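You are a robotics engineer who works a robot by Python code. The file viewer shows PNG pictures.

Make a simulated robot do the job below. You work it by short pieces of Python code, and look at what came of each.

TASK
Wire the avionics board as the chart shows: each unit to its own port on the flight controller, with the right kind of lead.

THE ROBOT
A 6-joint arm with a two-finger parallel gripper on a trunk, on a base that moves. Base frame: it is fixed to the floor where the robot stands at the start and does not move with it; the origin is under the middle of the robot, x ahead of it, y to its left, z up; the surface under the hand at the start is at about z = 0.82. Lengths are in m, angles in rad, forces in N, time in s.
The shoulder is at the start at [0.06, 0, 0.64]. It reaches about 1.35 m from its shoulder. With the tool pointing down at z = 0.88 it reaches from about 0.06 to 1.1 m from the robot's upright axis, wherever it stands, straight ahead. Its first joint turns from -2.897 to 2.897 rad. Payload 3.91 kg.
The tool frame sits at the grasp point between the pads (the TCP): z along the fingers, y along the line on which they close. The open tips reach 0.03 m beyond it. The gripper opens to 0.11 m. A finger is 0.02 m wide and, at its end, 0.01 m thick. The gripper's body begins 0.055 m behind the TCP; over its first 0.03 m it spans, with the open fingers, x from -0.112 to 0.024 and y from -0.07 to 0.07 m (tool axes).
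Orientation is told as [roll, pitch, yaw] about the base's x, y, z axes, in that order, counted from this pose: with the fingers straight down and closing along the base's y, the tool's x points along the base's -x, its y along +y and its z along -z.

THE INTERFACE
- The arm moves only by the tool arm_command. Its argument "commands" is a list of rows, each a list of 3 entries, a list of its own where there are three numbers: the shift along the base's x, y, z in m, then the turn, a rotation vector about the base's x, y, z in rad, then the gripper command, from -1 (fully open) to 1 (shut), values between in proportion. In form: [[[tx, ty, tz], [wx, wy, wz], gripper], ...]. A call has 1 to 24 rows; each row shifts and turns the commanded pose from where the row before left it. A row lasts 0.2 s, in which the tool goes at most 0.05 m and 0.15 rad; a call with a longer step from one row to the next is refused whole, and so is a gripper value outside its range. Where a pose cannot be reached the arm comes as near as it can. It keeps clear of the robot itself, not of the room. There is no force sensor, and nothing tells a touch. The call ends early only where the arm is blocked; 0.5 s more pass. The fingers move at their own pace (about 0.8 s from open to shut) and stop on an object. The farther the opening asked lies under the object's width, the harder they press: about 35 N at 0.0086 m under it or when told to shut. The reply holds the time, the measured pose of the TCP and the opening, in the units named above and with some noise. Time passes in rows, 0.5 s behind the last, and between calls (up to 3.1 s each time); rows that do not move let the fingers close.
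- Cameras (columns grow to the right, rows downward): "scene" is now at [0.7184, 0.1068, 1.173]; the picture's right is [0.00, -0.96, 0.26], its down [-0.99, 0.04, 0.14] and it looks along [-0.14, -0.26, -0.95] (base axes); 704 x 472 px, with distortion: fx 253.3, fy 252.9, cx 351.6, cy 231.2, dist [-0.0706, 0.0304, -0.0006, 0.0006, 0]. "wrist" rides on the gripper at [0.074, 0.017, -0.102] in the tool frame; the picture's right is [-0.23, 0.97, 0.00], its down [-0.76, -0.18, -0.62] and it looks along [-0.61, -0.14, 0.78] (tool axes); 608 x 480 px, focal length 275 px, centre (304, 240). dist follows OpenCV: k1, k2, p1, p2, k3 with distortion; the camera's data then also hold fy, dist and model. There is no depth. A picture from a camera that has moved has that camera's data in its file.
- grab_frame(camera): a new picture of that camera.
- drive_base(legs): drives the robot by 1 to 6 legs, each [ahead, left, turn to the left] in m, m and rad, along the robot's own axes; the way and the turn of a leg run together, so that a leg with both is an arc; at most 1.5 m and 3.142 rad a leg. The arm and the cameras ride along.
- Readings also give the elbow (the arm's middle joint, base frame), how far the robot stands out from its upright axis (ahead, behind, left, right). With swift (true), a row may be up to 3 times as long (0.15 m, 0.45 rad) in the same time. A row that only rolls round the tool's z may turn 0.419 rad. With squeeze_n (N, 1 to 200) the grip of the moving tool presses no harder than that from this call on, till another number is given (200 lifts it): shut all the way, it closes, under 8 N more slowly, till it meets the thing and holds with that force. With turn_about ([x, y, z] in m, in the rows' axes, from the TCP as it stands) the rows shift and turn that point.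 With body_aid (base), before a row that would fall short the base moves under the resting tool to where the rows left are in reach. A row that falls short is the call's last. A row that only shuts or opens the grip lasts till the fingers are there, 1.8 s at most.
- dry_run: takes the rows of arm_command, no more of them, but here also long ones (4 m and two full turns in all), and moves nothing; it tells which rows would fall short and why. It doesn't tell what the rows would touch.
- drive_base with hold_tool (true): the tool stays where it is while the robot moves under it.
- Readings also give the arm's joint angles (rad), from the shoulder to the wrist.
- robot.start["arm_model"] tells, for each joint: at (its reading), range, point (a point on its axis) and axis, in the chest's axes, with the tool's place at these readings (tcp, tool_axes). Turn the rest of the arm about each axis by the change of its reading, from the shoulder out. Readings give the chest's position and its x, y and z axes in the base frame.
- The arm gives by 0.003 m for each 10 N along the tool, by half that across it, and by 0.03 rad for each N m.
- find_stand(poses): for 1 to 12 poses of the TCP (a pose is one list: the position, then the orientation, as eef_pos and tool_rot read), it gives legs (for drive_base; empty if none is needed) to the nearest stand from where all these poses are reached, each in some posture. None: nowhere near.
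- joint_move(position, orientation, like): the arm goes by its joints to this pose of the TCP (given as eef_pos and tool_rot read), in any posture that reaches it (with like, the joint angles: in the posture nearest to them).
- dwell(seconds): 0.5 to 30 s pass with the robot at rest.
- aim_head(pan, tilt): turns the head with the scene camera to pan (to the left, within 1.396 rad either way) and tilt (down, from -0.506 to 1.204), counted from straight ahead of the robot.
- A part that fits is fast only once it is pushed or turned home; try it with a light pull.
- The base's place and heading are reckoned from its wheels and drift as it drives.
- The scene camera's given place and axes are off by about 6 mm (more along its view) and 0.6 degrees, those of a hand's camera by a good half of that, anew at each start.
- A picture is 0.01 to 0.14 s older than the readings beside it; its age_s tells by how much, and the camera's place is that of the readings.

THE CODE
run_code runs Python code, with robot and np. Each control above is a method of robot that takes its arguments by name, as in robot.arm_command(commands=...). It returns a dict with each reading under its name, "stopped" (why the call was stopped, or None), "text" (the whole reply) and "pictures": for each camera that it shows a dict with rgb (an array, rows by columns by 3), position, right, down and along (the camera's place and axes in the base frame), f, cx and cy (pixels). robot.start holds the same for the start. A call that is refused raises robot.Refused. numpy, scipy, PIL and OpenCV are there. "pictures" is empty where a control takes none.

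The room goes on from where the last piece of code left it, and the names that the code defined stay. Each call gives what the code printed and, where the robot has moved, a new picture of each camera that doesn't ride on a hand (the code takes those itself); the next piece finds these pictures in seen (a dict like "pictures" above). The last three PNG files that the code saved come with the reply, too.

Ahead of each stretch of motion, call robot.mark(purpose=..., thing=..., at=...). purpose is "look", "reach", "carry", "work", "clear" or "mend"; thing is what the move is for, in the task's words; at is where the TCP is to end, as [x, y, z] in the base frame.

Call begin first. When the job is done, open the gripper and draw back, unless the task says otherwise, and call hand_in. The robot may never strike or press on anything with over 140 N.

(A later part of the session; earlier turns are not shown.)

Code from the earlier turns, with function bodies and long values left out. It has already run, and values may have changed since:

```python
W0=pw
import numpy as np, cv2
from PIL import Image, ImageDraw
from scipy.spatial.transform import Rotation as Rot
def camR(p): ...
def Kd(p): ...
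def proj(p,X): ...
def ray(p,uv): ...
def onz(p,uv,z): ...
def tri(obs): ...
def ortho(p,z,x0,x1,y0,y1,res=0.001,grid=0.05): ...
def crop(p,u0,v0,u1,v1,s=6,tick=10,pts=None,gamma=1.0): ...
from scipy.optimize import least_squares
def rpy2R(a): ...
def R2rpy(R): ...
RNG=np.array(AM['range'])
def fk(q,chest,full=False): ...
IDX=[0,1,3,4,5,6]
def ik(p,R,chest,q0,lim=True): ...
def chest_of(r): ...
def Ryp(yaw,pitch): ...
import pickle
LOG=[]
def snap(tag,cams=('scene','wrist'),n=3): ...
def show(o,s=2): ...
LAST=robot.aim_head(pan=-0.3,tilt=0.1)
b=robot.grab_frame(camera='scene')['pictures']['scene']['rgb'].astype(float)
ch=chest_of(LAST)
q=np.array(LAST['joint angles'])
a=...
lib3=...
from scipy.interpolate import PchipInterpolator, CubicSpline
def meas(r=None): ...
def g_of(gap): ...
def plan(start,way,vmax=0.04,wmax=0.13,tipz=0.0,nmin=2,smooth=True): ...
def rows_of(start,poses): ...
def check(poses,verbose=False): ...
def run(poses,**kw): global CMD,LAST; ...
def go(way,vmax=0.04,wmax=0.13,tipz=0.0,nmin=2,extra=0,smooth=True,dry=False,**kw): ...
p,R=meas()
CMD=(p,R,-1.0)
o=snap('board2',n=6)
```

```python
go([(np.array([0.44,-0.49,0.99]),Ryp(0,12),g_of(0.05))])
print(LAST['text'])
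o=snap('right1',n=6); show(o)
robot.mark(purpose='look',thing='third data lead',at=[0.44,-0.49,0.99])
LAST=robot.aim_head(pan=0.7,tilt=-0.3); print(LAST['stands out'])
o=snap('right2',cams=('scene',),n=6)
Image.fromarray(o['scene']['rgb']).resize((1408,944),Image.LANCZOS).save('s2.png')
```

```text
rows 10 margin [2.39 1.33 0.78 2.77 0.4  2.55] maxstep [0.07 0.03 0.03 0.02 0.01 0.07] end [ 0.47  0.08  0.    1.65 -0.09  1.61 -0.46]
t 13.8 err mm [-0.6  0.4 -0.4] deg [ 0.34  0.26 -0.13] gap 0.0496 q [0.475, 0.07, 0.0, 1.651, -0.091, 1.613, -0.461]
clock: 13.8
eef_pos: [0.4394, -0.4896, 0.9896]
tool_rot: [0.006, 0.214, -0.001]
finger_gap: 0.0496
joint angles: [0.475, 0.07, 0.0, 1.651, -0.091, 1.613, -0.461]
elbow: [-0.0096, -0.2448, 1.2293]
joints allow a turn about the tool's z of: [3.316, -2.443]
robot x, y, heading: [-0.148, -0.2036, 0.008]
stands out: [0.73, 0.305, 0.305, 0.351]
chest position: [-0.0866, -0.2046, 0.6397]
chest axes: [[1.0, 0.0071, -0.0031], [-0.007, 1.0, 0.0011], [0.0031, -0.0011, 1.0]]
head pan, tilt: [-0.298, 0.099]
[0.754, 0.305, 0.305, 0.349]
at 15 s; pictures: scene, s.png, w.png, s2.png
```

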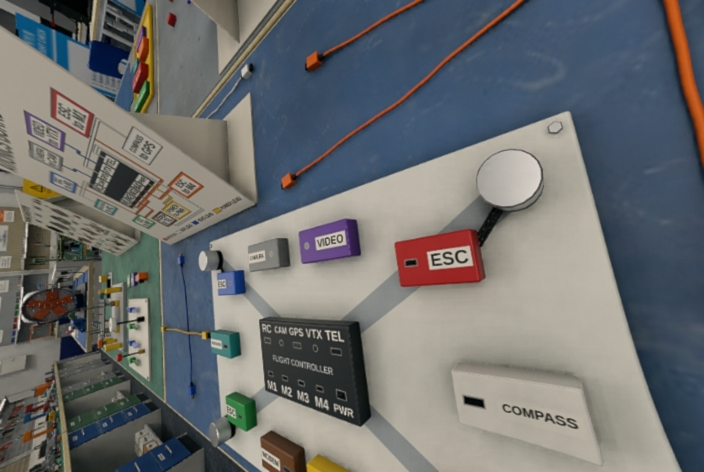

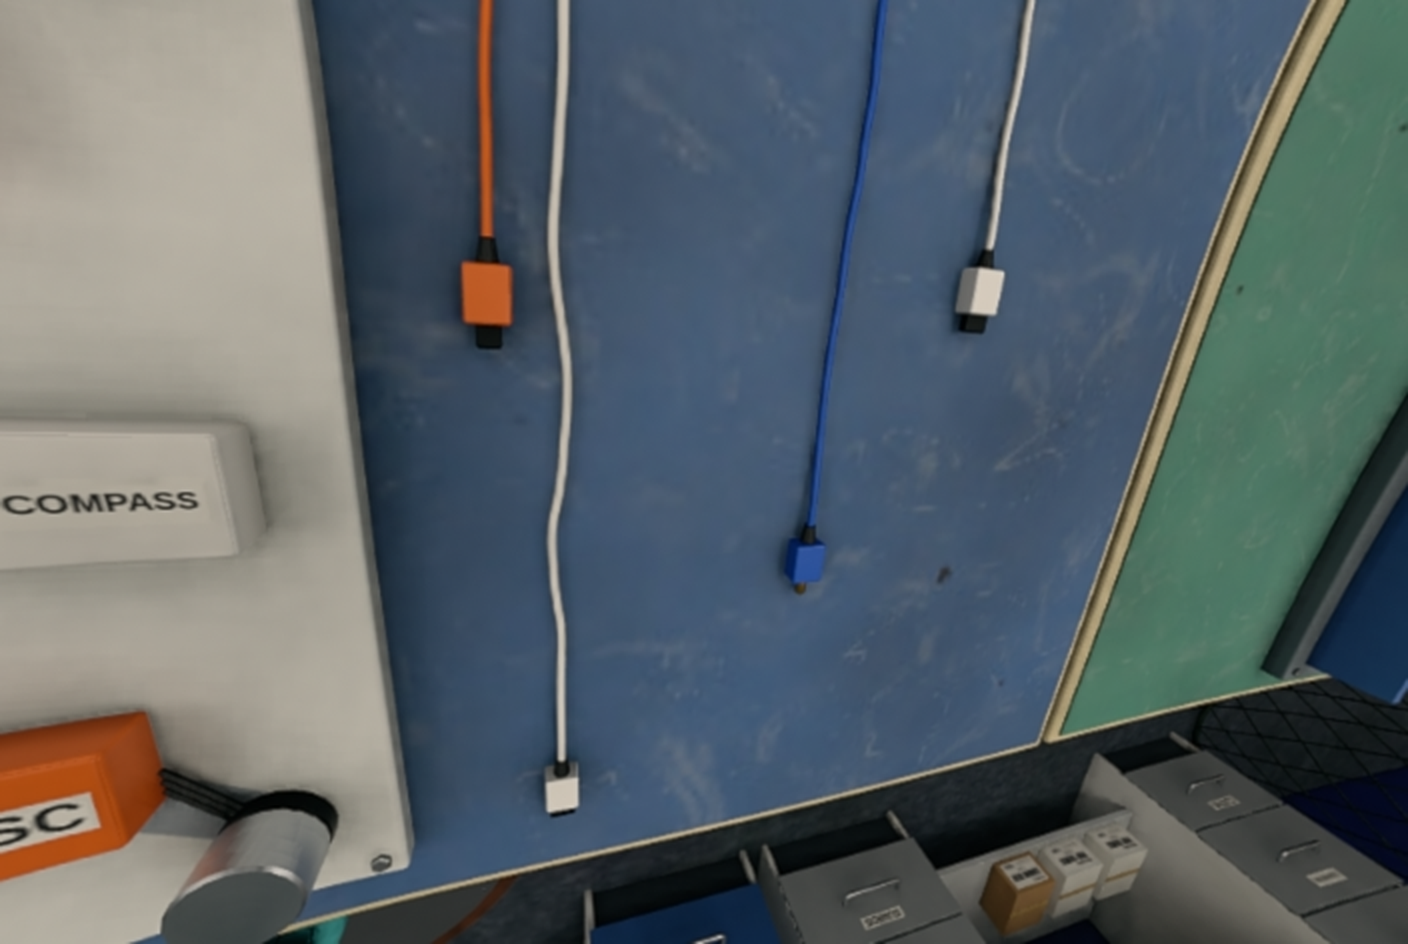

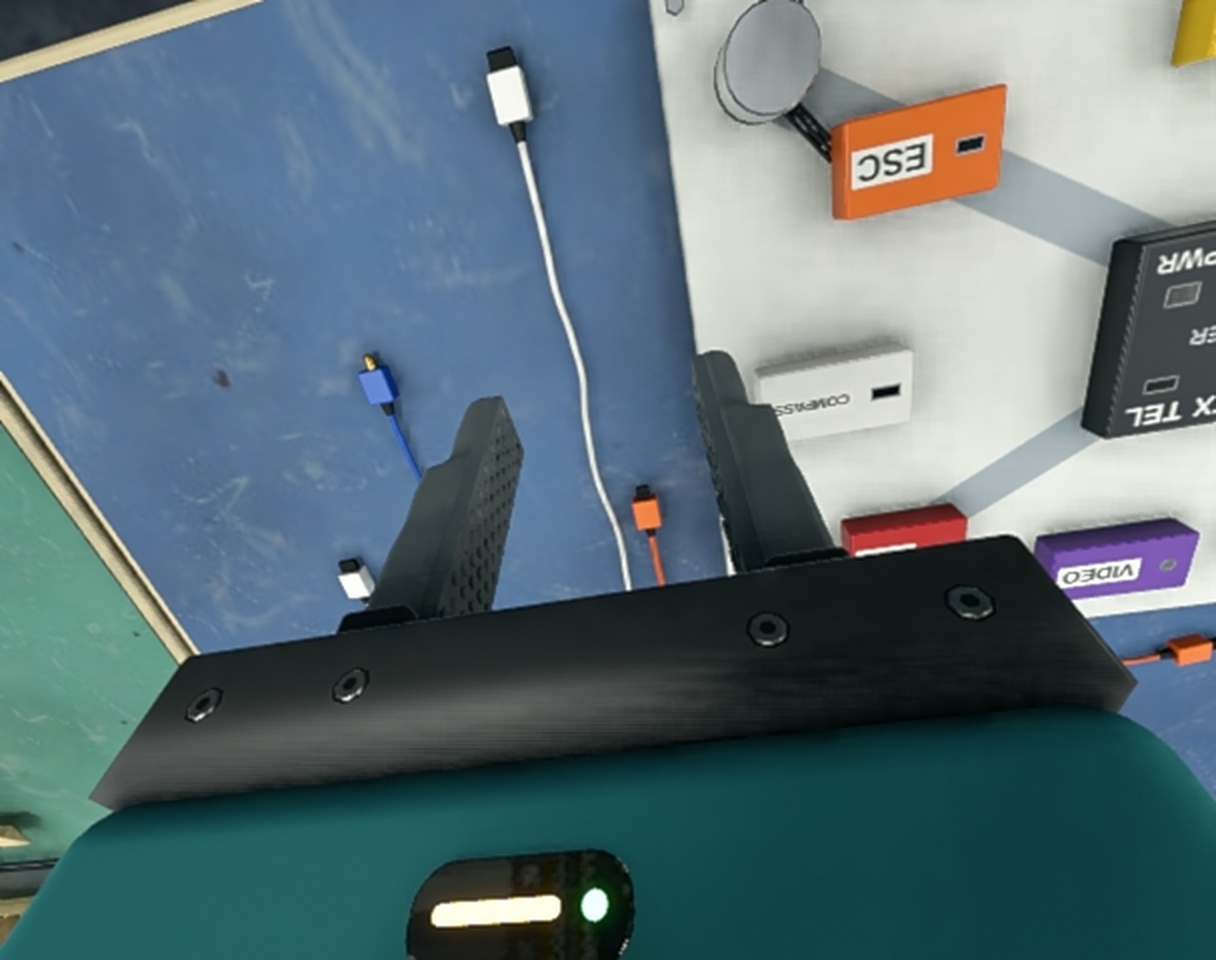

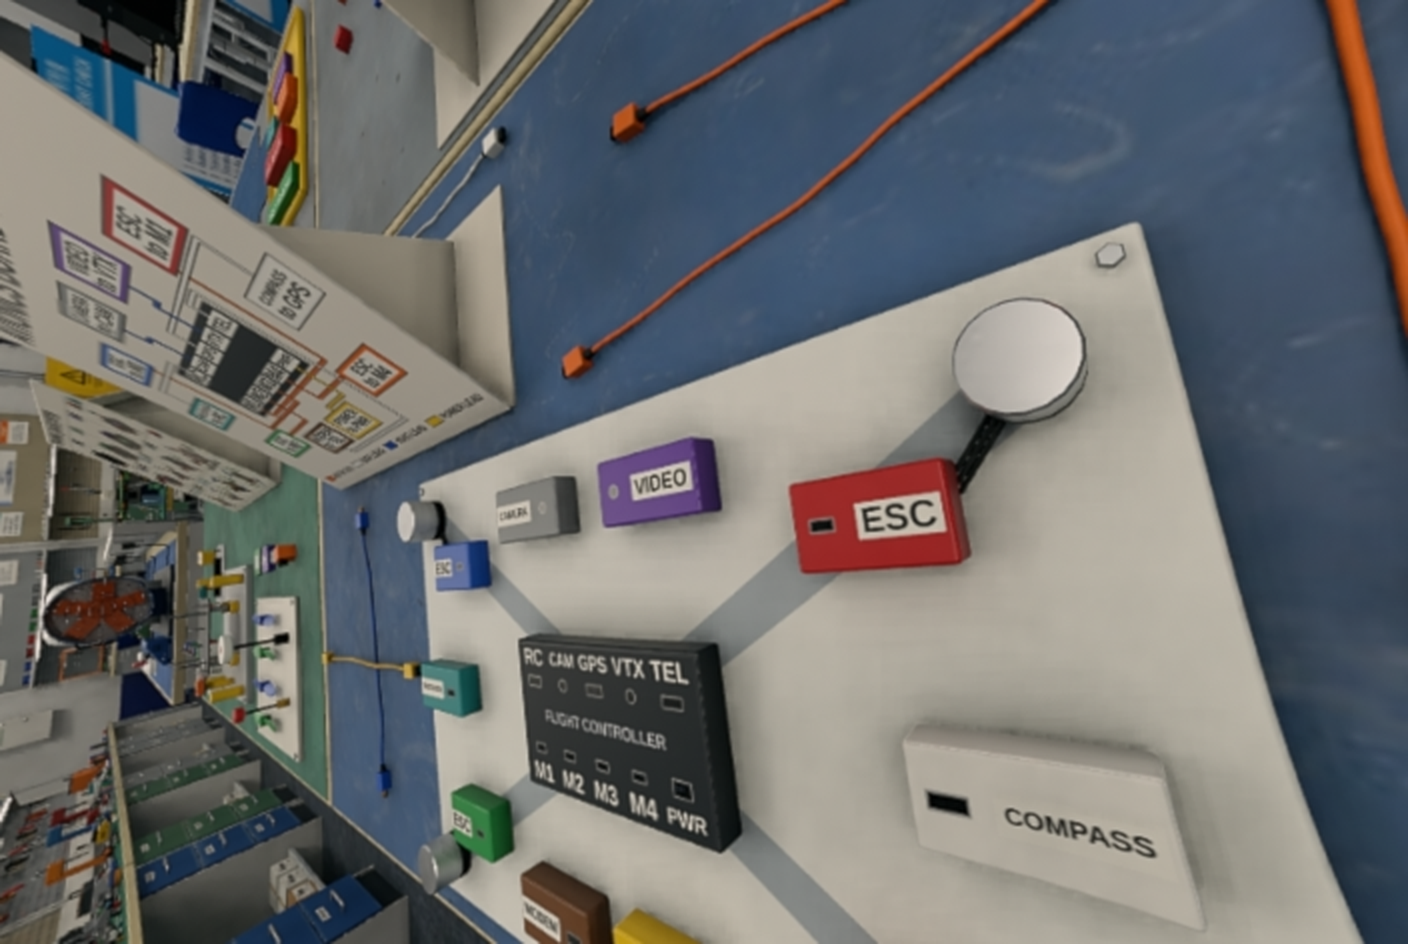

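```python
def mount(p,r):
    t,R=meas(r); return R.T@(np.array(p['position'])-t), R.T@camR(p).T
for o in LOG:
    if 'wrist' in o:
        t,Rm=mount(o['wrist'],o['r']); print(o['tag'],t.round(4),Rot.from_matrix(Rm).as_rotvec().round(4))
t,Rm=mount(W0,robot.start); print(t.round(4),Rot.from_matrix(Rm).as_rotvec().round(4))
print('W3 plug',onz(LOG[3]['scene'],[[246.5,71],[210,117],[250,93],[256,204],[227,121]],0.822).round(3))
names=['RC','CAM','GPS','VTX','TEL','M1','M2','M3','M4','PWR','uBLUE','uCAMERA','uVIDEO','uRED','uCOMPASS','uORANGE','uPOWER','uMODEM','uGREEN','uRX']
s1=[(620,510),(664,509),(706,507),(746,506),(783,504),(620,569),(663,567),(704,564),(744,562),(781,559),(470,387),(662,347),(756,354),(893,404),(917,524),(878,643),(708,705),(641,715),(477,694),(418,548)]
w1=[(522,283),(483,291),(444,299),(406,307),(369,314),(504,223),(462,233),(421,242),(381,250),(343,259),(663,355),(530,413),(456,427),(313,421),(206,320),(151,168),(335,48),(416,26),(616,45),(688,214)]
s2=[(422,457),(502,457),(575,457),(644,456),(707,456),(426,558),(503,554),(576,551),(644,547),(706,544),(108,228),(490,187),(657,209),(883,304),(923,492),(866,671),(592,775),(477,795),(154,779),None]
w2=[(676,386),(626,396),(578,404),(531,413),(484,421),(666,320),(612,331),(560,342),(509,352),(459,362),None,(660,523),(569,537),None,(286,429),(232,262),(483,120),(593,91),(849,112),(898,310)]
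S0={}
for i,n in enumerate(names):
    obs=[(LOG[k][c],(np.array(L[i])+.5)/2-.5) for k,c,L in ((0,'scene',s1),(0,'wrist',w1),(1,'scene',s2),(1,'wrist',w2)) if L[i] is not None]
    X,res=tri(obs); S0[n]=X; print(n,X.round(4),np.abs(res).max())
```

```text
board1 [ 0.0743  0.0175 -0.1028] [-0.4775 -0.6018  1.7246]
board2 [ 0.0741  0.0184 -0.1026] [-0.4781 -0.6014  1.7243]
right1 [ 0.0732  0.0169 -0.1015] [-0.478  -0.6048  1.721 ]
[ 0.0745  0.0164 -0.1026] [-0.4779 -0.6029  1.7219]
W3 plug [[ 0.934 -0.096  0.822]
 [ 0.929  0.056  0.822]
 [ 0.888 -0.102  0.822]
 [ 0.701 -0.095  0.822]
 [ 0.881 -0.018  0.822]]
RC [ 0.5128 -0.1394  0.854 ] 2.57
CAM [ 0.5121 -0.1683  0.8544] 2.84
GPS [ 0.5115 -0.197   0.8542] 2.19
VTX [ 0.5109 -0.2257  0.8547] 1.99
TEL [ 0.5103 -0.2545  0.8537] 1.31
M1 [ 0.4732 -0.1387  0.8534] 2.21
M2 [ 0.4726 -0.1675  0.8541] 2.04
M3 [ 0.472  -0.1963  0.8543] 2.17
M4 [ 0.4712 -0.2251  0.8543] 2.0
PWR [ 0.4707 -0.2535  0.8544] 1.61
uBLUE [ 0.5895 -0.0518  0.8518] 1.97
uCAMERA [ 0.6165 -0.1669  0.8526] 2.57
uVIDEO [ 0.6146 -0.2316  0.8538] 2.78
uRED [ 0.5814 -0.3402  0.8592] 0.98
uCOMPASS [ 0.4883 -0.3722  0.8539] 0.75
uORANGE [ 0.3952 -0.3405  0.8549] 1.26
uPOWER [ 0.3675 -0.1997  0.8542] 1.74
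uMODEM [ 0.3685 -0.1516  0.8545] 1.86
uGREEN [ 0.4001 -0.0478  0.8547] 2.48
uRX [ 0.4947 -0.0199  0.8554] 0.22
at 15 s; pictures: none, as the robot has not moved
```

```python
X,res=tri([(LOG[2]['scene'],(280.7,395)),(LOG[2]['wrist'],(254.5,47.5))]); print(X,res)
robot.mark(purpose='reach',thing='data lead',at=[0.35,-0.513,0.845])
LAST=robot.aim_head(pan=0.0,tilt=0.8); print(LAST['stands out'],LAST['head pan, tilt'],LAST['stopped'])
o=snap('right3',cams=('scene',),n=6)
Image.fromarray(o['scene']['rgb']).resize((1408,944),Image.LANCZOS).save('s2.png')
R=Ryp(0,45)
go([(np.array([X[0]+0.012,X[1],0.875])-0.025*R[:,2],R,g_of(0.034))],tipz=0.025)
print(LAST['text'])
o=snap('hoverW1',n=6); show(o)
```

```text
[ 0.33801569 -0.51690964  0.83213966] [array([-1.11, -0.11]), array([-1.2 ,  0.03])]
[0.713, 0.305, 0.305, 0.349] [0.169, 0.532] None
rows 6 margin [2.38 1.54 0.77 2.51 0.14 2.54] maxstep [0.   0.03 0.03 0.06 0.06 0.  ] end [ 0.49  0.19  0.    1.79 -0.35  1.87 -0.46]
t 19.0 err mm [-1.2 -0.6  1.3] deg [-0.08 -0.14 -0.26] gap 0.0334 q [0.49, 0.18, 0.0, 1.796, -0.349, 1.868, -0.459]
clock: 19.0
eef_pos: [0.3665, -0.5175, 0.894]
tool_rot: [-0.002, 0.783, -0.006]
finger_gap: 0.0334
joint angles: [0.49, 0.18, 0.0, 1.796, -0.349, 1.868, -0.459]
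elbow: [0.0474, -0.2761, 1.2135]
joints allow a turn about the tool's z of: [2.967, -2.094]
robot x, y, heading: [-0.148, -0.2036, 0.008]
stands out: [0.724, 0.305, 0.305, 0.381]
chest position: [-0.0864, -0.2048, 0.6397]
chest axes: [[1.0, 0.0071, -0.0034], [-0.007, 1.0, 0.0014], [0.0034, -0.0013, 1.0]]
head pan, tilt: [0.169, 0.532]
at 19 s; pictures: scene, s2.png, s.png, w.png
```

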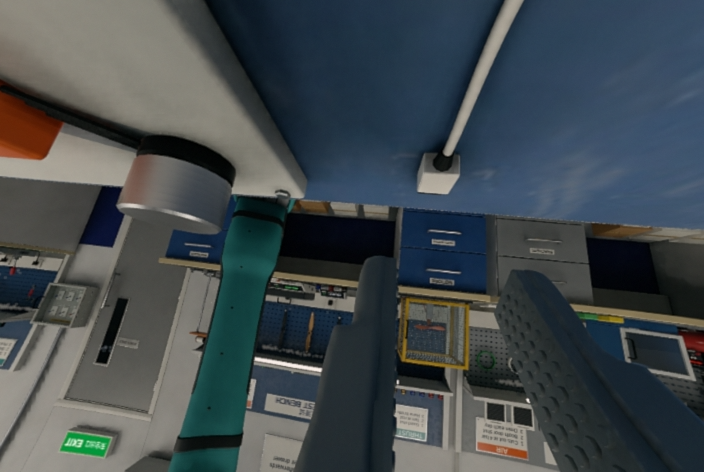

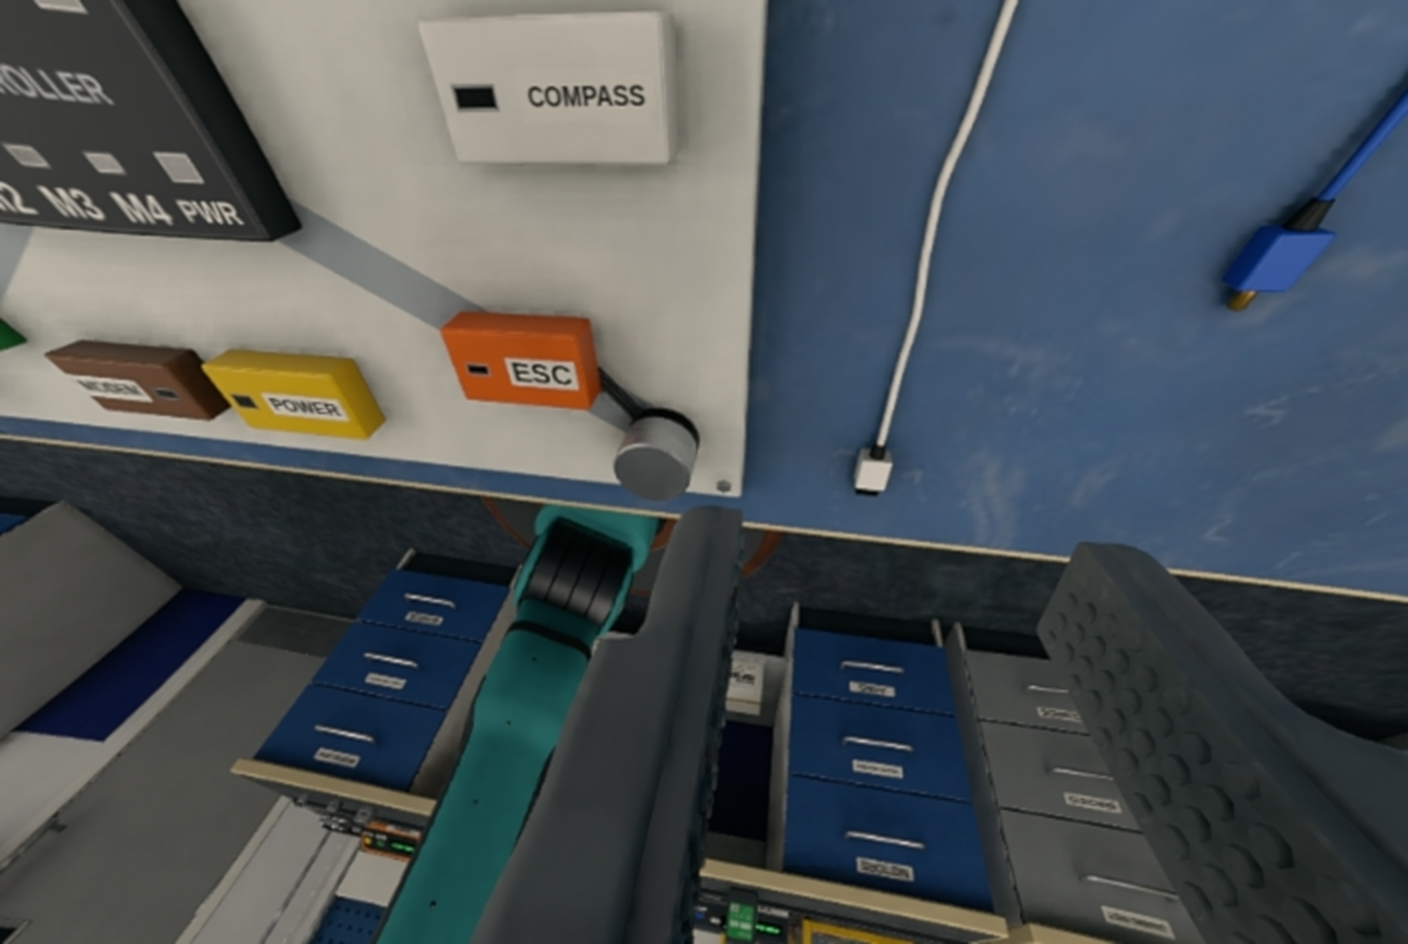

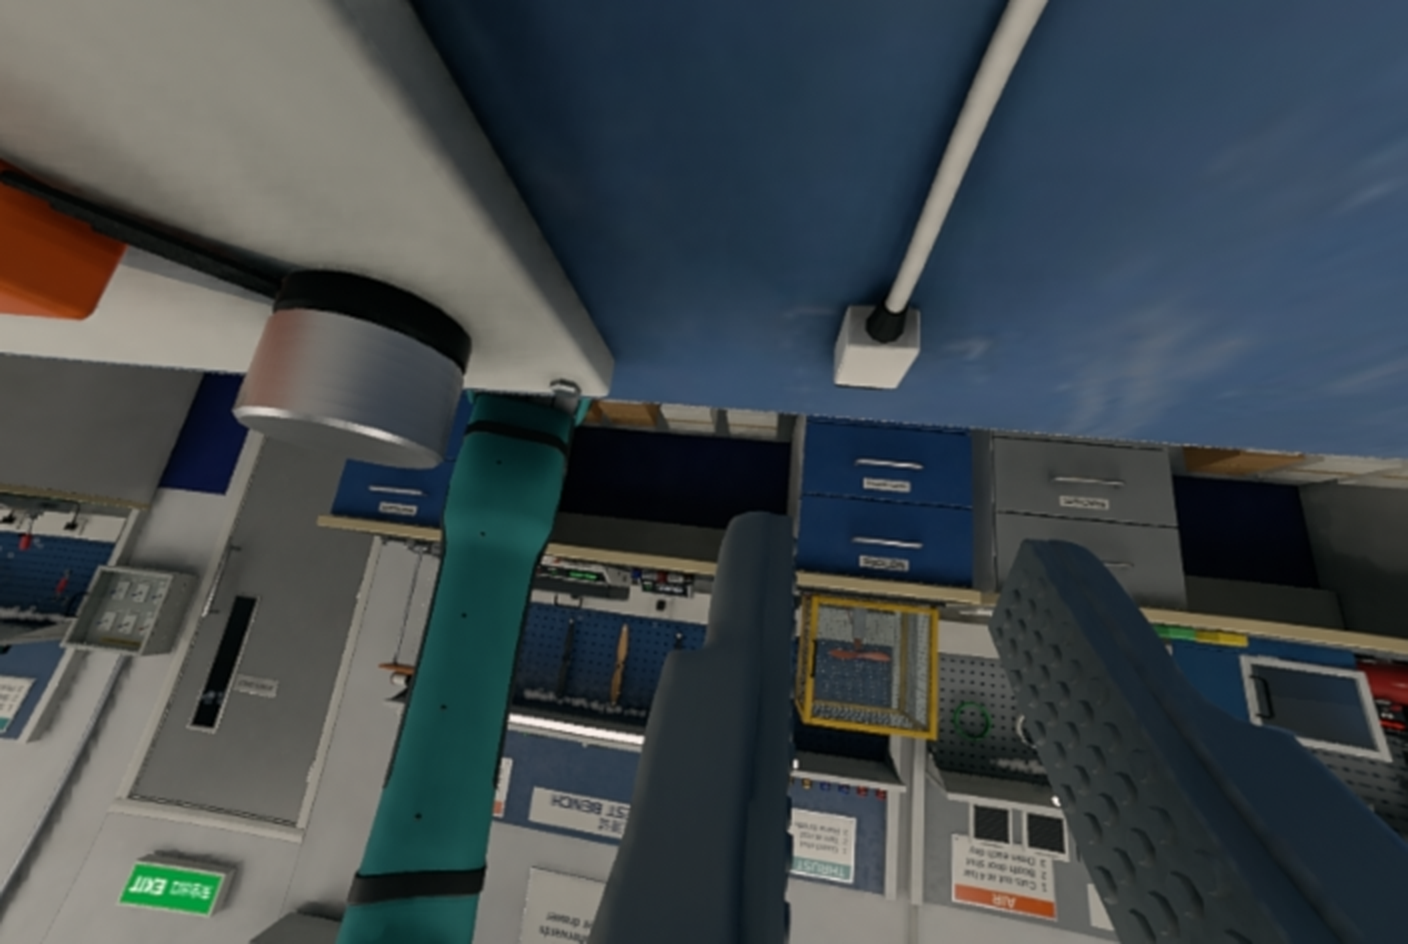

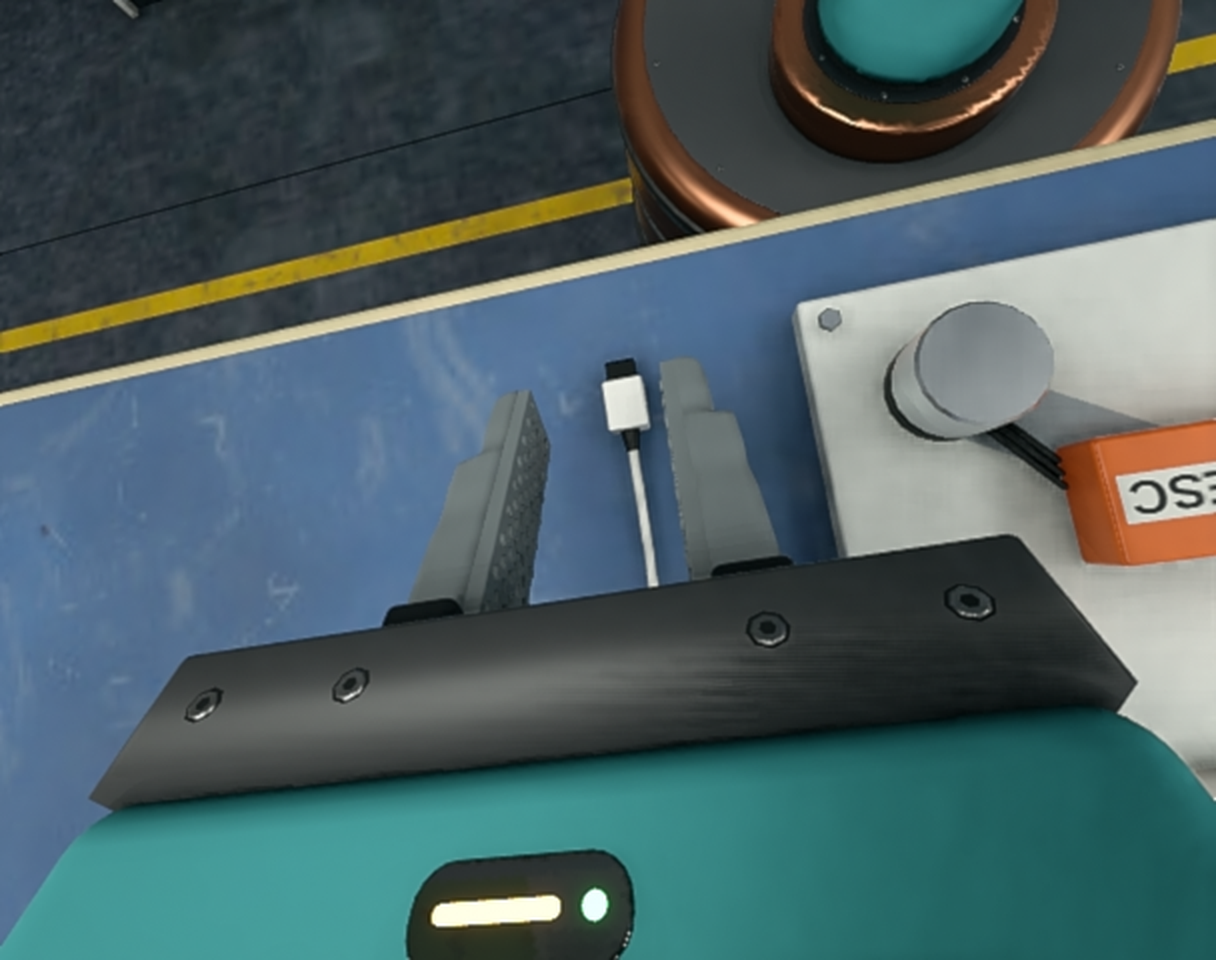

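```python
LAST=robot.aim_head(pan=0.0,tilt=0.53); print(LAST['stands out'],LAST['head pan, tilt'],LAST['stopped'])
o=snap('hoverW1b',n=8)
lib4=r'''
CAL={'scene':np.zeros(6),'wrist':np.zeros(6)}
def cor(p,cam,cal=None,dp=None):
    c=(cal or CAL)[cam]; Rc=camR(p).T
    U,_,Vt=np.linalg.svd(Rc); Rc=U@Vt
    q=dict(p); q['position']=np.asarray(p['position'])+Rc@c[:3]; Rn=Rc@Rot.from_rotvec(c[3:]).as_matrix()
    q['right'],q['down'],q['along']=Rn.T
    return q
def V(k,cam): return cor(LOG[k][cam],cam)
def gray(p):
    if '_g' not in p: p['_g']=p['rgb'].astype(np.float32).mean(2)
    return p['_g']
def patch(p,X,half,res,img=None):
    n=int(round(half/res)); a=np.arange(-n,n+1)*res; Y,Xx=np.meshgrid(X[1]-a,X[0]-a)
    uv=proj(p,np.c_[Xx.ravel(),Y.ravel(),np.full(Y.size,X[2])])
    H,W=p['rgb'].shape[:2]
    if not np.isfinite(uv).all() or uv.min()<1 or uv[:,0].max()>W-2 or uv[:,1].max()>H-2: return None
    uv=uv.astype(np.float32)
    return cv2.remap(gray(p) if img is None else img,uv[:,0].reshape(Y.shape),uv[:,1].reshape(Y.shape),cv2.INTER_CUBIC)
def pxsize(p,X):
    u=proj(p,[X,X+[1e-3,0,0],X+[0,1e-3,0]])
    if not np.isfinite(u).all(): return 9
    return 1e-3/np.linalg.svd(np.c_[u[1]-u[0],u[2]-u[0]])[1].min()
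def match(pref,Xref,p,X,half=0.008,search=0.004,res=0.00025):
    T=patch(pref,Xref,half,res); I=patch(p,X,half+search,res)
    if T is None or I is None: return None
    a,b=pxsize(pref,Xref),pxsize(p,X)
    sg=0.6*np.sqrt(abs(b*b-a*a))/res
    if sg>0.3:
        if b>a: T=cv2.GaussianBlur(T,(0,0),sg)
        else: I=cv2.GaussianBlur(I,(0,0),sg)
    C=cv2.matchTemplate(I,T,cv2.TM_CCOEFF_NORMED); i,j=np.unravel_index(C.argmax(),C.shape)
    if min(i,j)<1 or max(i,j)>C.shape[0]-2: return None
    di=.5*(C[i-1,j]-C[i+1,j])/(C[i-1,j]-2*C[i,j]+C[i+1,j]); dj=.5*(C[i,j-1]-C[i,j+1])/(C[i,j-1]-2*C[i,j]+C[i,j+1])
    c=(C.shape[0]-1)/2; Xm=X-np.array([(i+di-c)*res,(j+dj-c)*res,0])
    return proj(p,Xm)[0],C[i,j],Xm
'''
open('lib4.py','w').write(lib4); exec(lib4)
for i,o in enumerate(LOG): print(i,o['tag'],[c for c in ('scene','wrist') if c in o])
ortho(LOG[1]['scene'],0.854,0.32,0.66,-0.46,0.05,0.0004,0.02).save('a.png')
show(LOG[-1])
```

```text
[0.724, 0.305, 0.305, 0.381] [0.0, 0.532] None
0 board1 ['scene', 'wrist']
1 board2 ['scene', 'wrist']
2 right1 ['scene', 'wrist']
3 right2 ['scene']
4 right3 ['scene']
5 hoverW1 ['scene', 'wrist']
6 hoverW1b ['scene', 'wrist']
at 20 s; pictures: scene, a.png, s.png, w.png
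```

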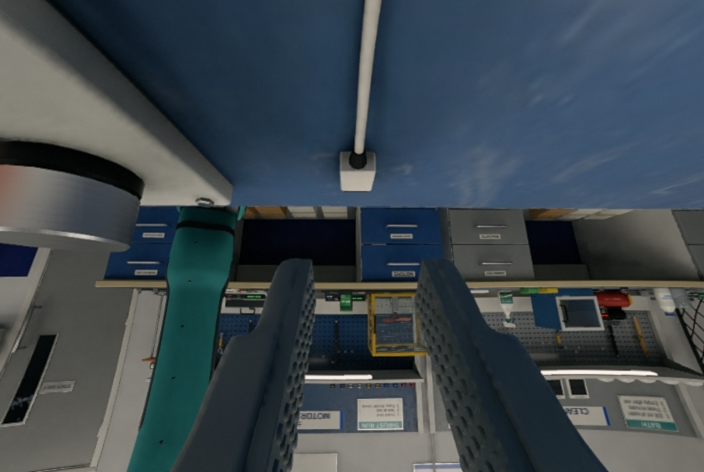

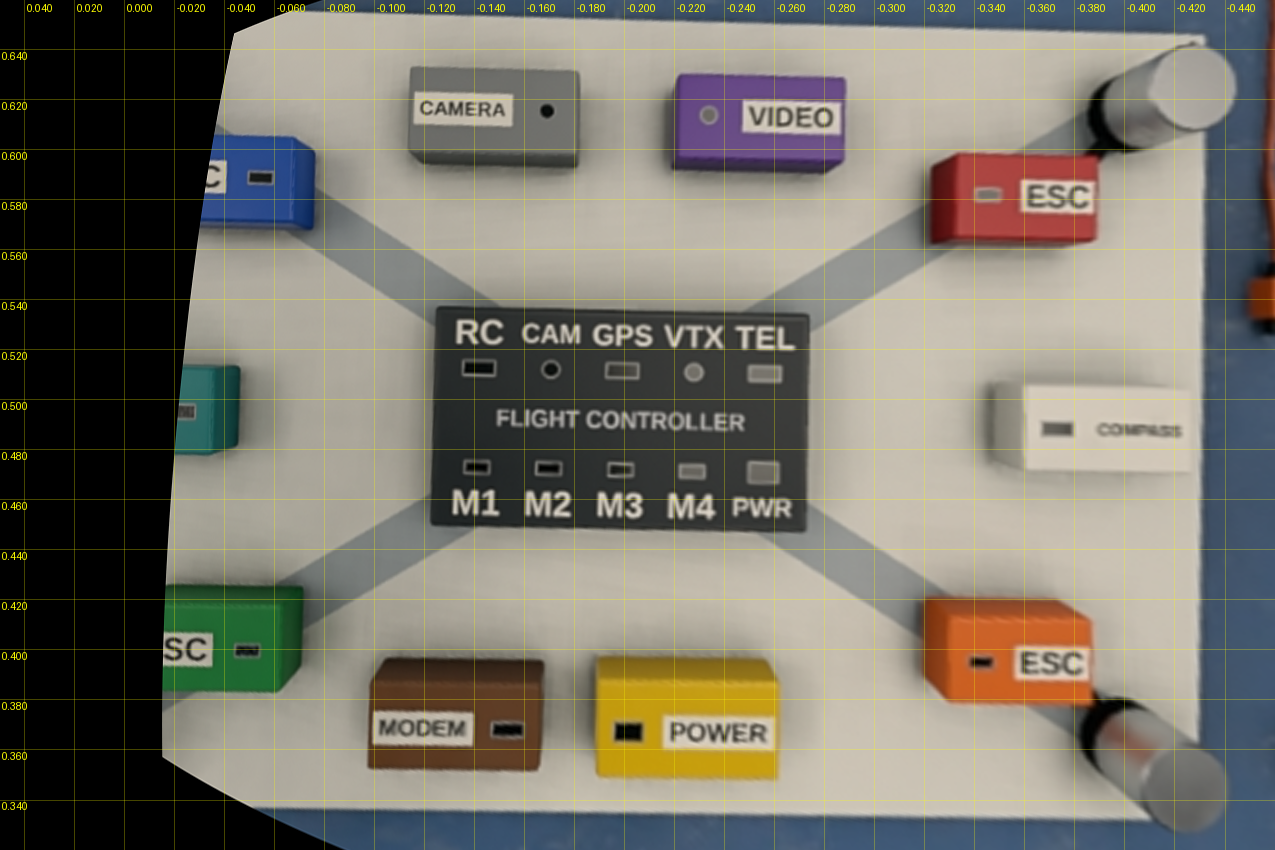

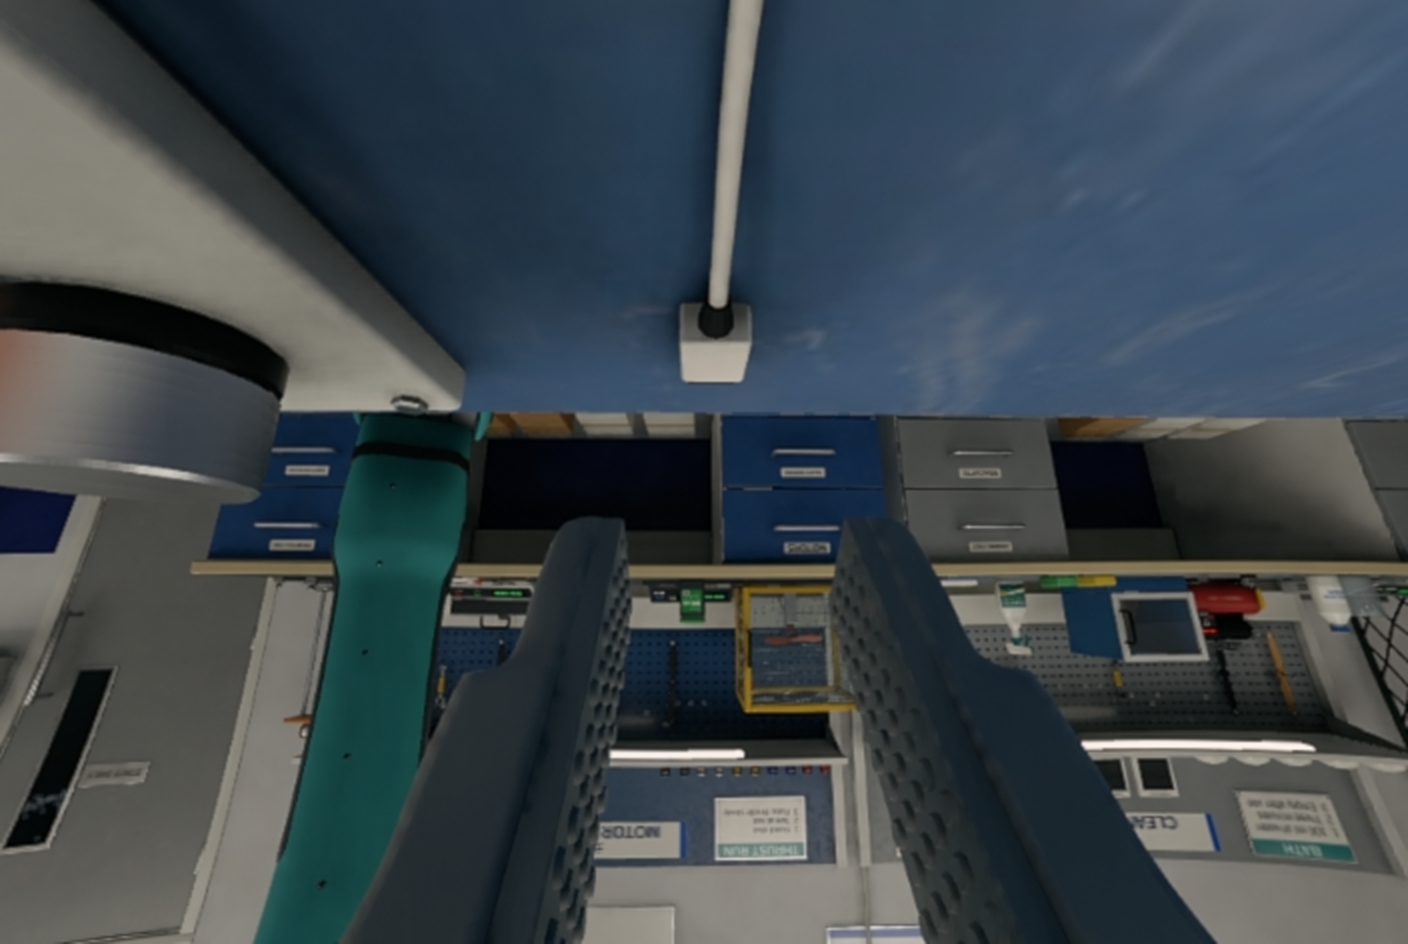

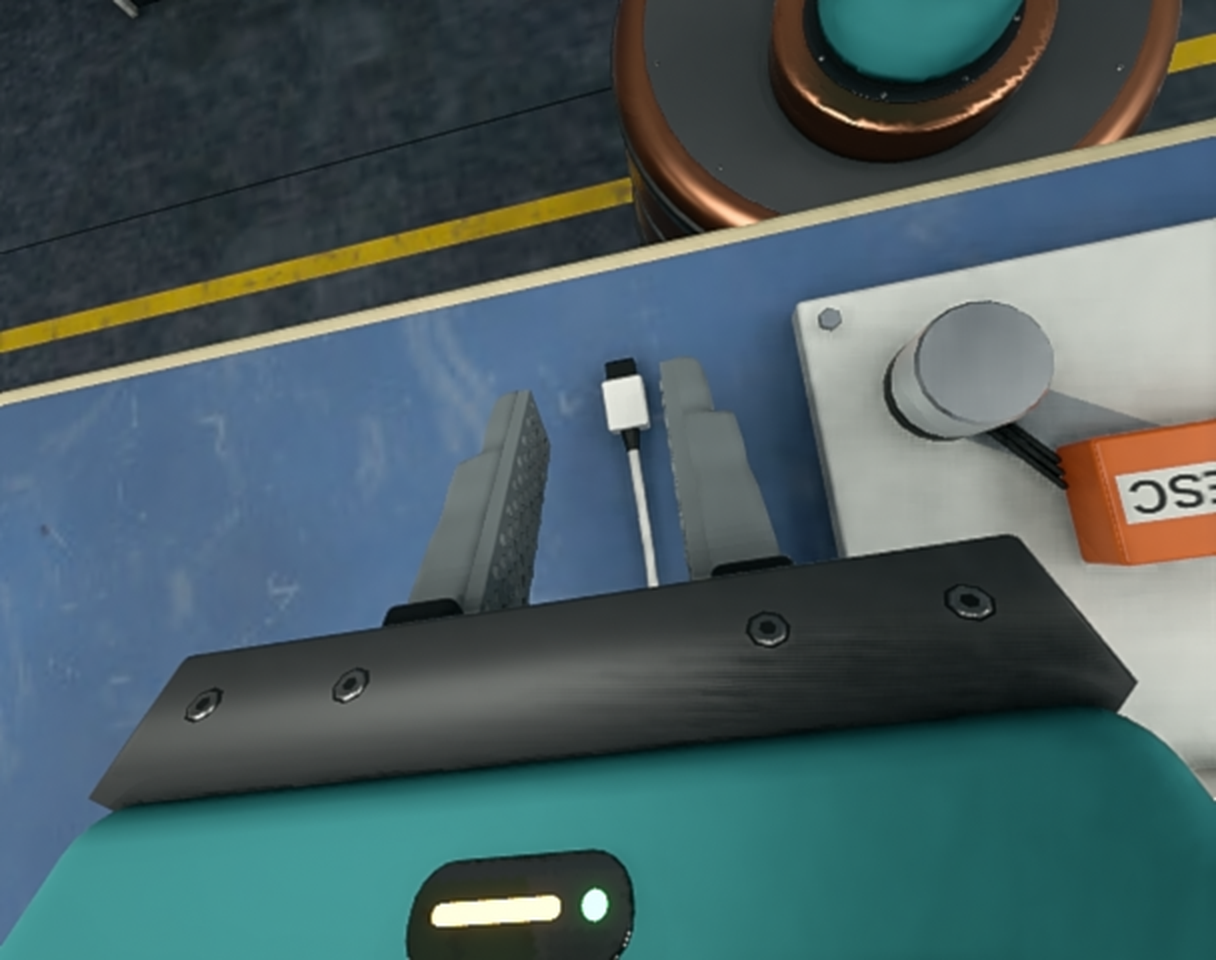

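```python
TOP=[(0.5265,-0.142),(0.5265,-0.171),(0.5255,-0.199),(0.525,-0.228),(0.5245,-0.256),(0.492,-0.161),(0.492,-0.185),(0.491,-0.21),(0.491,-0.236),
     (0.458,-0.14),(0.458,-0.169),(0.457,-0.198),(0.457,-0.227),(0.4565,-0.255),(0.616,-0.126),(0.616,-0.146),(0.613,-0.257),(0.613,-0.276),(0.581,-0.372),(0.4875,-0.398),(0.4875,-0.412),(0.3945,-0.369),(0.3665,-0.226),(0.3665,-0.248),(0.368,-0.11),(0.368,-0.13),(0.400,-0.024)]
PTS=[dict(X=np.array([x,y,0.854]),ref=(1,'scene'),half=0.008,kind='top') for x,y in TOP]
PTS+=[dict(X=np.array([x,y,0.854]),ref=(0,'scene'),half=0.009,kind='top') for x,y in [(0.589,-0.022),(0.495,0.008),(0.495,0.022)]]
# table marks
def table_pts(k,cam,x0,x1,y0,y1,n=25):
    im=np.array(ortho(V(k,cam),0.82,x0,x1,y0,y1,0.0005,0)).astype(np.float32)
    blue=((im[...,2]-im[...,0]>18)&(im[...,2]-im[...,1]>8)&(im[...,2]-im[...,0]<110)).astype(np.uint8)
    m=cv2.erode(blue,np.ones((51,51),np.uint8))
    c=cv2.goodFeaturesToTrack(cv2.GaussianBlur(im.mean(2),(0,0),1.5),n,0.03,24,mask=m,blockSize=15)
    return [] if c is None else [dict(X=np.array([x1-v*0.0005,y1-u*0.0005,0.82]),ref=(k,cam),half=0.010,kind='table') for u,v in c[:,0]]
PTS+=table_pts(6,'wrist',0.29,0.45,-0.72,-0.46)+table_pts(2,'scene',0.40,0.62,-0.76,-0.46,20)+table_pts(3,'scene',0.66,0.8,-0.5,-0.2,12)
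print(len(PTS))
def collect(views,search=0.006,thr=0.8):
    obs=[]
    Vs={v:V(*v) for v in set(views)|{P['ref'] for P in PTS}}
    for j,P in enumerate(PTS):
        pr=Vs[P['ref']]
        if 'uv' not in P: P['uv']=proj(pr,P['X'])[0]
        Xr=onz(pr,[P['uv']],P['X'][2])[0]
        for v in views:
            if v==P['ref']: obs.append((j,v,P['uv'],1.0)); continue
            if pxsize(Vs[v],P['X'])>0.0025: continue
            m=match(pr,Xr,Vs[v],P['X'],P['half'],search)
            if m and m[1]>thr: obs.append((j,v,m[0],m[1]))
    return obs
def BA(obs,extra=None,pose_sig=(0.0002,0.0005),quiet=False):
    cnt={}
    for j,*_ in obs: cnt[j]=cnt.get(j,0)+1
    obs=[o for o in obs if cnt[o[0]]>=2]; J=sorted({o[0] for o in obs}); ji={j:i for i,j in enumerate(J)}
    views=sorted({o[1] for o in obs}); ks=sorted({v[0] for v in views}); ki={k:i for i,k in enumerate(ks)}
    byv={v:(np.array([ji[o[0]] for o in obs if o[1]==v]),np.array([o[2] for o in obs if o[1]==v])) for v in views}
    tab=np.array([PTS[j]['kind']=='table' for j in J])
    x0=np.r_[CAL['scene'],CAL['wrist'],np.zeros(6*len(ks)),np.concatenate([PTS[j]['X'] for j in J])]
    n0=12+6*len(ks); tc={k:np.array(LOG[k]['r']['eef_pos']) for k in ks}
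    def f(x,det=False):
        cal={'scene':x[:6],'wrist':x[6:12]}; dp=x[12:n0].reshape(-1,6); X=x[n0:].reshape(-1,3); out=[];D={}
        for v in views:
            p=cor(LOG[v[0]][v[1]],v[1],cal); ix,uv=byv[v]; d=dp[ki[v[0]]]
            Xv=X[ix]-d[:3]-np.cross(d[3:],X[ix]-tc[v[0]])
            e=np.nan_to_num(proj(p,Xv)-uv,nan=50); out.append(e.ravel()/0.25); D[v]=e
        if det: return D
        out+=[x[:3]/0.006,x[3:6]/0.01,x[6:9]/0.004,x[9:12]/0.007,(dp[:,:3]/pose_sig[0]).ravel(),(dp[:,3:]/pose_sig[1]).ravel()]
        if tab.any(): out.append((X[tab,2]-X[tab,2].mean())/0.0005)
        if extra: out.append(extra(cal))
        return np.concatenate(out)
    s=least_squares(f,x0,loss='soft_l1',x_scale=1e-3,max_nfev=25)
    x=s.x; CAL['scene']=x[:6].copy(); CAL['wrist']=x[6:12].copy()
    for j in J: PTS[j]['X']=x[n0:].reshape(-1,3)[ji[j]].copy(); PTS[j]['n']=cnt[j]
    sd=np.sqrt(np.diag(np.linalg.pinv(s.jac.T@s.jac)))
    for c,a in (('scene',0),('wrist',6)): print(c,(CAL[c][:3]*1e3).round(2),np.degrees(CAL[c][3:]).round(3),'sd',(sd[a:a+3]*1e3).round(2),np.degrees(sd[a+3:a+6]).round(3))
    if not quiet:
        for v,e in f(x,True).items(): print(v,len(e),'med',np.median(np.linalg.norm(e,axis=1)).round(2),'dp',(x[12:n0].reshape(-1,6)[ki[v[0]]]*1e3).round(2))
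    X=x[n0:].reshape(-1,3); print('table z',np.median(X[tab,2]).round(4),'top z',np.median(X[~tab,2]).round(4),X[~tab,2].std().round(4))
views=[(k,c) for k in range(7) for c in ('scene','wrist') if c in LOG[k] and (k,c)!=(5,'wrist')]
for it in range(2):
    obs=collect(views,0.008 if it==0 else 0.003); BA(obs)
```

```text
87
scene [-2.56  1.85 -1.13] [ 0.534  0.384 -0.108] sd [0.8  0.65 0.28] [0.04  0.047 0.05 ]
wrist [-2.04 -0.86 -1.66] [-0.037  0.258 -0.015] sd [0.87 0.44 0.47] [0.057 0.054 0.054]
(0, 'scene') 42 med 0.22 dp [ 0.01 -0.77  0.2  -0.68 -0.45 -0.25]
(0, 'wrist') 27 med 0.26 dp [ 0.01 -0.77  0.2  -0.68 -0.45 -0.25]
(1, 'scene') 51 med 0.18 dp [ 0.29 -0.92  0.16  0.33 -0.19 -0.16]
(1, 'wrist') 28 med 0.25 dp [ 0.29 -0.92  0.16  0.33 -0.19 -0.16]
(2, 'scene') 39 med 0.11 dp [-0.72 -0.03 -1.44 -0.53 -0.47  0.4 ]
(2, 'wrist') 41 med 0.11 dp [-0.72 -0.03 -1.44 -0.53 -0.47  0.4 ]
(3, 'scene') 31 med 0.07 dp [ 0.14 -0.34  0.65  0.04 -0.39 -0.05]
(4, 'scene') 25 med 0.13 dp [-0.15  0.01 -0.43  0.63  0.03  0.86]
(5, 'scene') 4 med 0.27 dp [-0.02  0.29  0.06 -0.13  0.06 -0.21]
(6, 'scene') 10 med 0.37 dp [-0.61  0.15 -0.21  0.98  0.09  1.36]
(6, 'wrist') 25 med 0.15 dp [-0.61  0.15 -0.21  0.98  0.09  1.36]
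table z 0.8212 top z 0.8515 0.0006
scene [-3.7   1.6  -1.38] [ 0.656  0.496 -0.08 ] sd [0.35 0.3  0.22] [0.039 0.04  0.039]
wrist [-1.32 -1.51 -1.92] [-0.174  0.276 -0.046] sd [0.39 0.32 0.33] [0.054 0.047 0.043]
(0, 'scene') 41 med 0.19 dp [-0.06  0.14  0.43 -0.05 -0.28 -0.38]
(0, 'wrist') 27 med 0.23 dp [-0.06  0.14  0.43 -0.05 -0.28 -0.38]
(1, 'scene') 51 med 0.16 dp [ 0.28 -0.21  0.06  0.22 -0.12 -0.2 ]
(1, 'wrist') 29 med 0.21 dp [ 0.28 -0.21  0.06  0.22 -0.12 -0.2 ]
(2, 'scene') 39 med 0.11 dp [-0.26  0.   -1.03 -1.48  0.1   0.05]
(2, 'wrist') 39 med 0.12 dp [-0.26  0.   -1.03 -1.48  0.1   0.05]
(3, 'scene') 33 med 0.08 dp [ 0.15 -0.03  0.01 -0.19 -2.12  1.1 ]
(4, 'scene') 27 med 0.12 dp [-0.25 -0.09 -0.44  0.36  0.03  0.49]
(5, 'scene') 6 med 0.24 dp [ 0.03  0.14  0.08 -0.17  0.04 -0.24]
(6, 'scene') 12 med 0.18 dp [ 0.07  0.03  0.06  0.22 -0.01  0.04]
(6, 'wrist') 26 med 0.13 dp [ 0.07  0.03  0.06  0.22 -0.01  0.04]
table z 0.8211 top z 0.8507 0.0004
at 20 s; pictures: none, as the robot has not moved
```

```python
for k in (5,6): print(LOG[k]['wrist']['position'],LOG[k]['wrist']['along'],LOG[k]['wrist']['right'],LOG[k]['r']['eef_pos'],LOG[k]['r']['tool_rot'],LOG[k]['r']['joint angles'])
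a=gray(LOG[5]['wrist'])[120:260,0:230]; b=gray(LOG[6]['wrist'])[120:260,0:230]
Wm=np.eye(2,3,dtype=np.float32); print(cv2.findTransformECC(a,b,Wm,cv2.MOTION_TRANSLATION))
for it in range(2):
    obs=collect(views,0.003); BA(obs,pose_sig=(0.0003,0.001))
```

```text
[ 0.3873 -0.5     1.0178] [-0.1231 -0.1398 -0.9825] [ 0.1642  0.9735 -0.1591] [0.3665, -0.5175, 0.894] [-0.002, 0.783, -0.006] [0.49, 0.18, 0.0, 1.796, -0.349, 1.868, -0.459]
[ 0.3873 -0.5     1.0178] [-0.1225 -0.1399 -0.9826] [ 0.1643  0.9735 -0.1591] [0.3666, -0.5175, 0.894] [-0.002, 0.782, -0.004] [0.49, 0.18, 0.0, 1.796, -0.349, 1.868, -0.459]
(0.9987558642584409, array([[ 1.        ,  0.        , -0.1313873 ],
       [ 0.        ,  1.        , -0.12548362]], dtype=float32))
scene [-3.68  1.7  -1.58] [ 0.671  0.476 -0.07 ] sd [0.48 0.4  0.26] [0.05  0.052 0.055]
wrist [-1.58 -1.49 -2.24] [-0.186  0.326 -0.003] sd [0.48 0.4  0.4 ] [0.064 0.058 0.057]
(0, 'scene') 42 med 0.19 dp [-0.11  0.17  0.59 -0.3  -0.61 -0.44]
(0, 'wrist') 27 med 0.2 dp [-0.11  0.17  0.59 -0.3  -0.61 -0.44]
(1, 'scene') 51 med 0.16 dp [ 0.33 -0.25  0.11  0.18 -0.09 -0.15]
(1, 'wrist') 28 med 0.18 dp [ 0.33 -0.25  0.11  0.18 -0.09 -0.15]
(2, 'scene') 38 med 0.11 dp [-0.26  0.04 -1.21 -2.46  0.22  0.27]
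(2, 'wrist') 39 med 0.11 dp [-0.26  0.04 -1.21 -2.46  0.22  0.27]
(3, 'scene') 33 med 0.07 dp [ 0.18 -0.06  0.01 -0.35 -2.74  1.26]
(4, 'scene') 27 med 0.09 dp [-0.36 -0.15 -0.54  0.48  0.06  0.8 ]
(5, 'scene') 6 med 0.25 dp [ 0.12  0.25  0.06 -0.58  0.08 -1.06]
(6, 'scene') 11 med 0.17 dp [ 0.05  0.01  0.13  1.07 -0.03 -0.05]
(6, 'wrist') 25 med 0.15 dp [ 0.05  0.01  0.13  1.07 -0.03 -0.05]
table z 0.8212 top z 0.8508 0.0005
scene [-3.67  1.7  -1.55] [ 0.674  0.476 -0.065] sd [0.47 0.4  0.27] [0.05  0.052 0.055]
wrist [-1.58 -1.5  -2.22] [-0.189  0.324 -0.002] sd [0.48 0.4  0.41] [0.064 0.058 0.057]
(0, 'scene') 42 med 0.18 dp [-0.11  0.16  0.59 -0.28 -0.56 -0.44]
(0, 'wrist') 27 med 0.2 dp [-0.11  0.16  0.59 -0.28 -0.56 -0.44]
(1, 'scene') 51 med 0.16 dp [ 0.33 -0.24  0.1   0.12 -0.09 -0.12]
(1, 'wrist') 28 med 0.17 dp [ 0.33 -0.24  0.1   0.12 -0.09 -0.12]
(2, 'scene') 38 med 0.11 dp [-0.28  0.06 -1.2  -2.5   0.2   0.25]
(2, 'wrist') 39 med 0.12 dp [-0.28  0.06 -1.2  -2.5   0.2   0.25]
(3, 'scene') 33 med 0.07 dp [ 0.18 -0.07  0.   -0.39 -2.8   1.32]
(4, 'scene') 27 med 0.11 dp [-0.34 -0.16 -0.54  0.52  0.06  0.8 ]
(5, 'scene') 6 med 0.23 dp [ 0.1   0.23  0.09 -0.49  0.08 -0.97]
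(6, 'scene') 11 med 0.15 dp [ 0.06  0.02  0.11  0.96 -0.04 -0.07]
(6, 'wrist') 25 med 0.13 dp [ 0.06  0.02  0.11  0.96 -0.04 -0.07]
table z 0.8212 top z 0.8508 0.0005
at 20 s; pictures: none, as the robot has not moved
```

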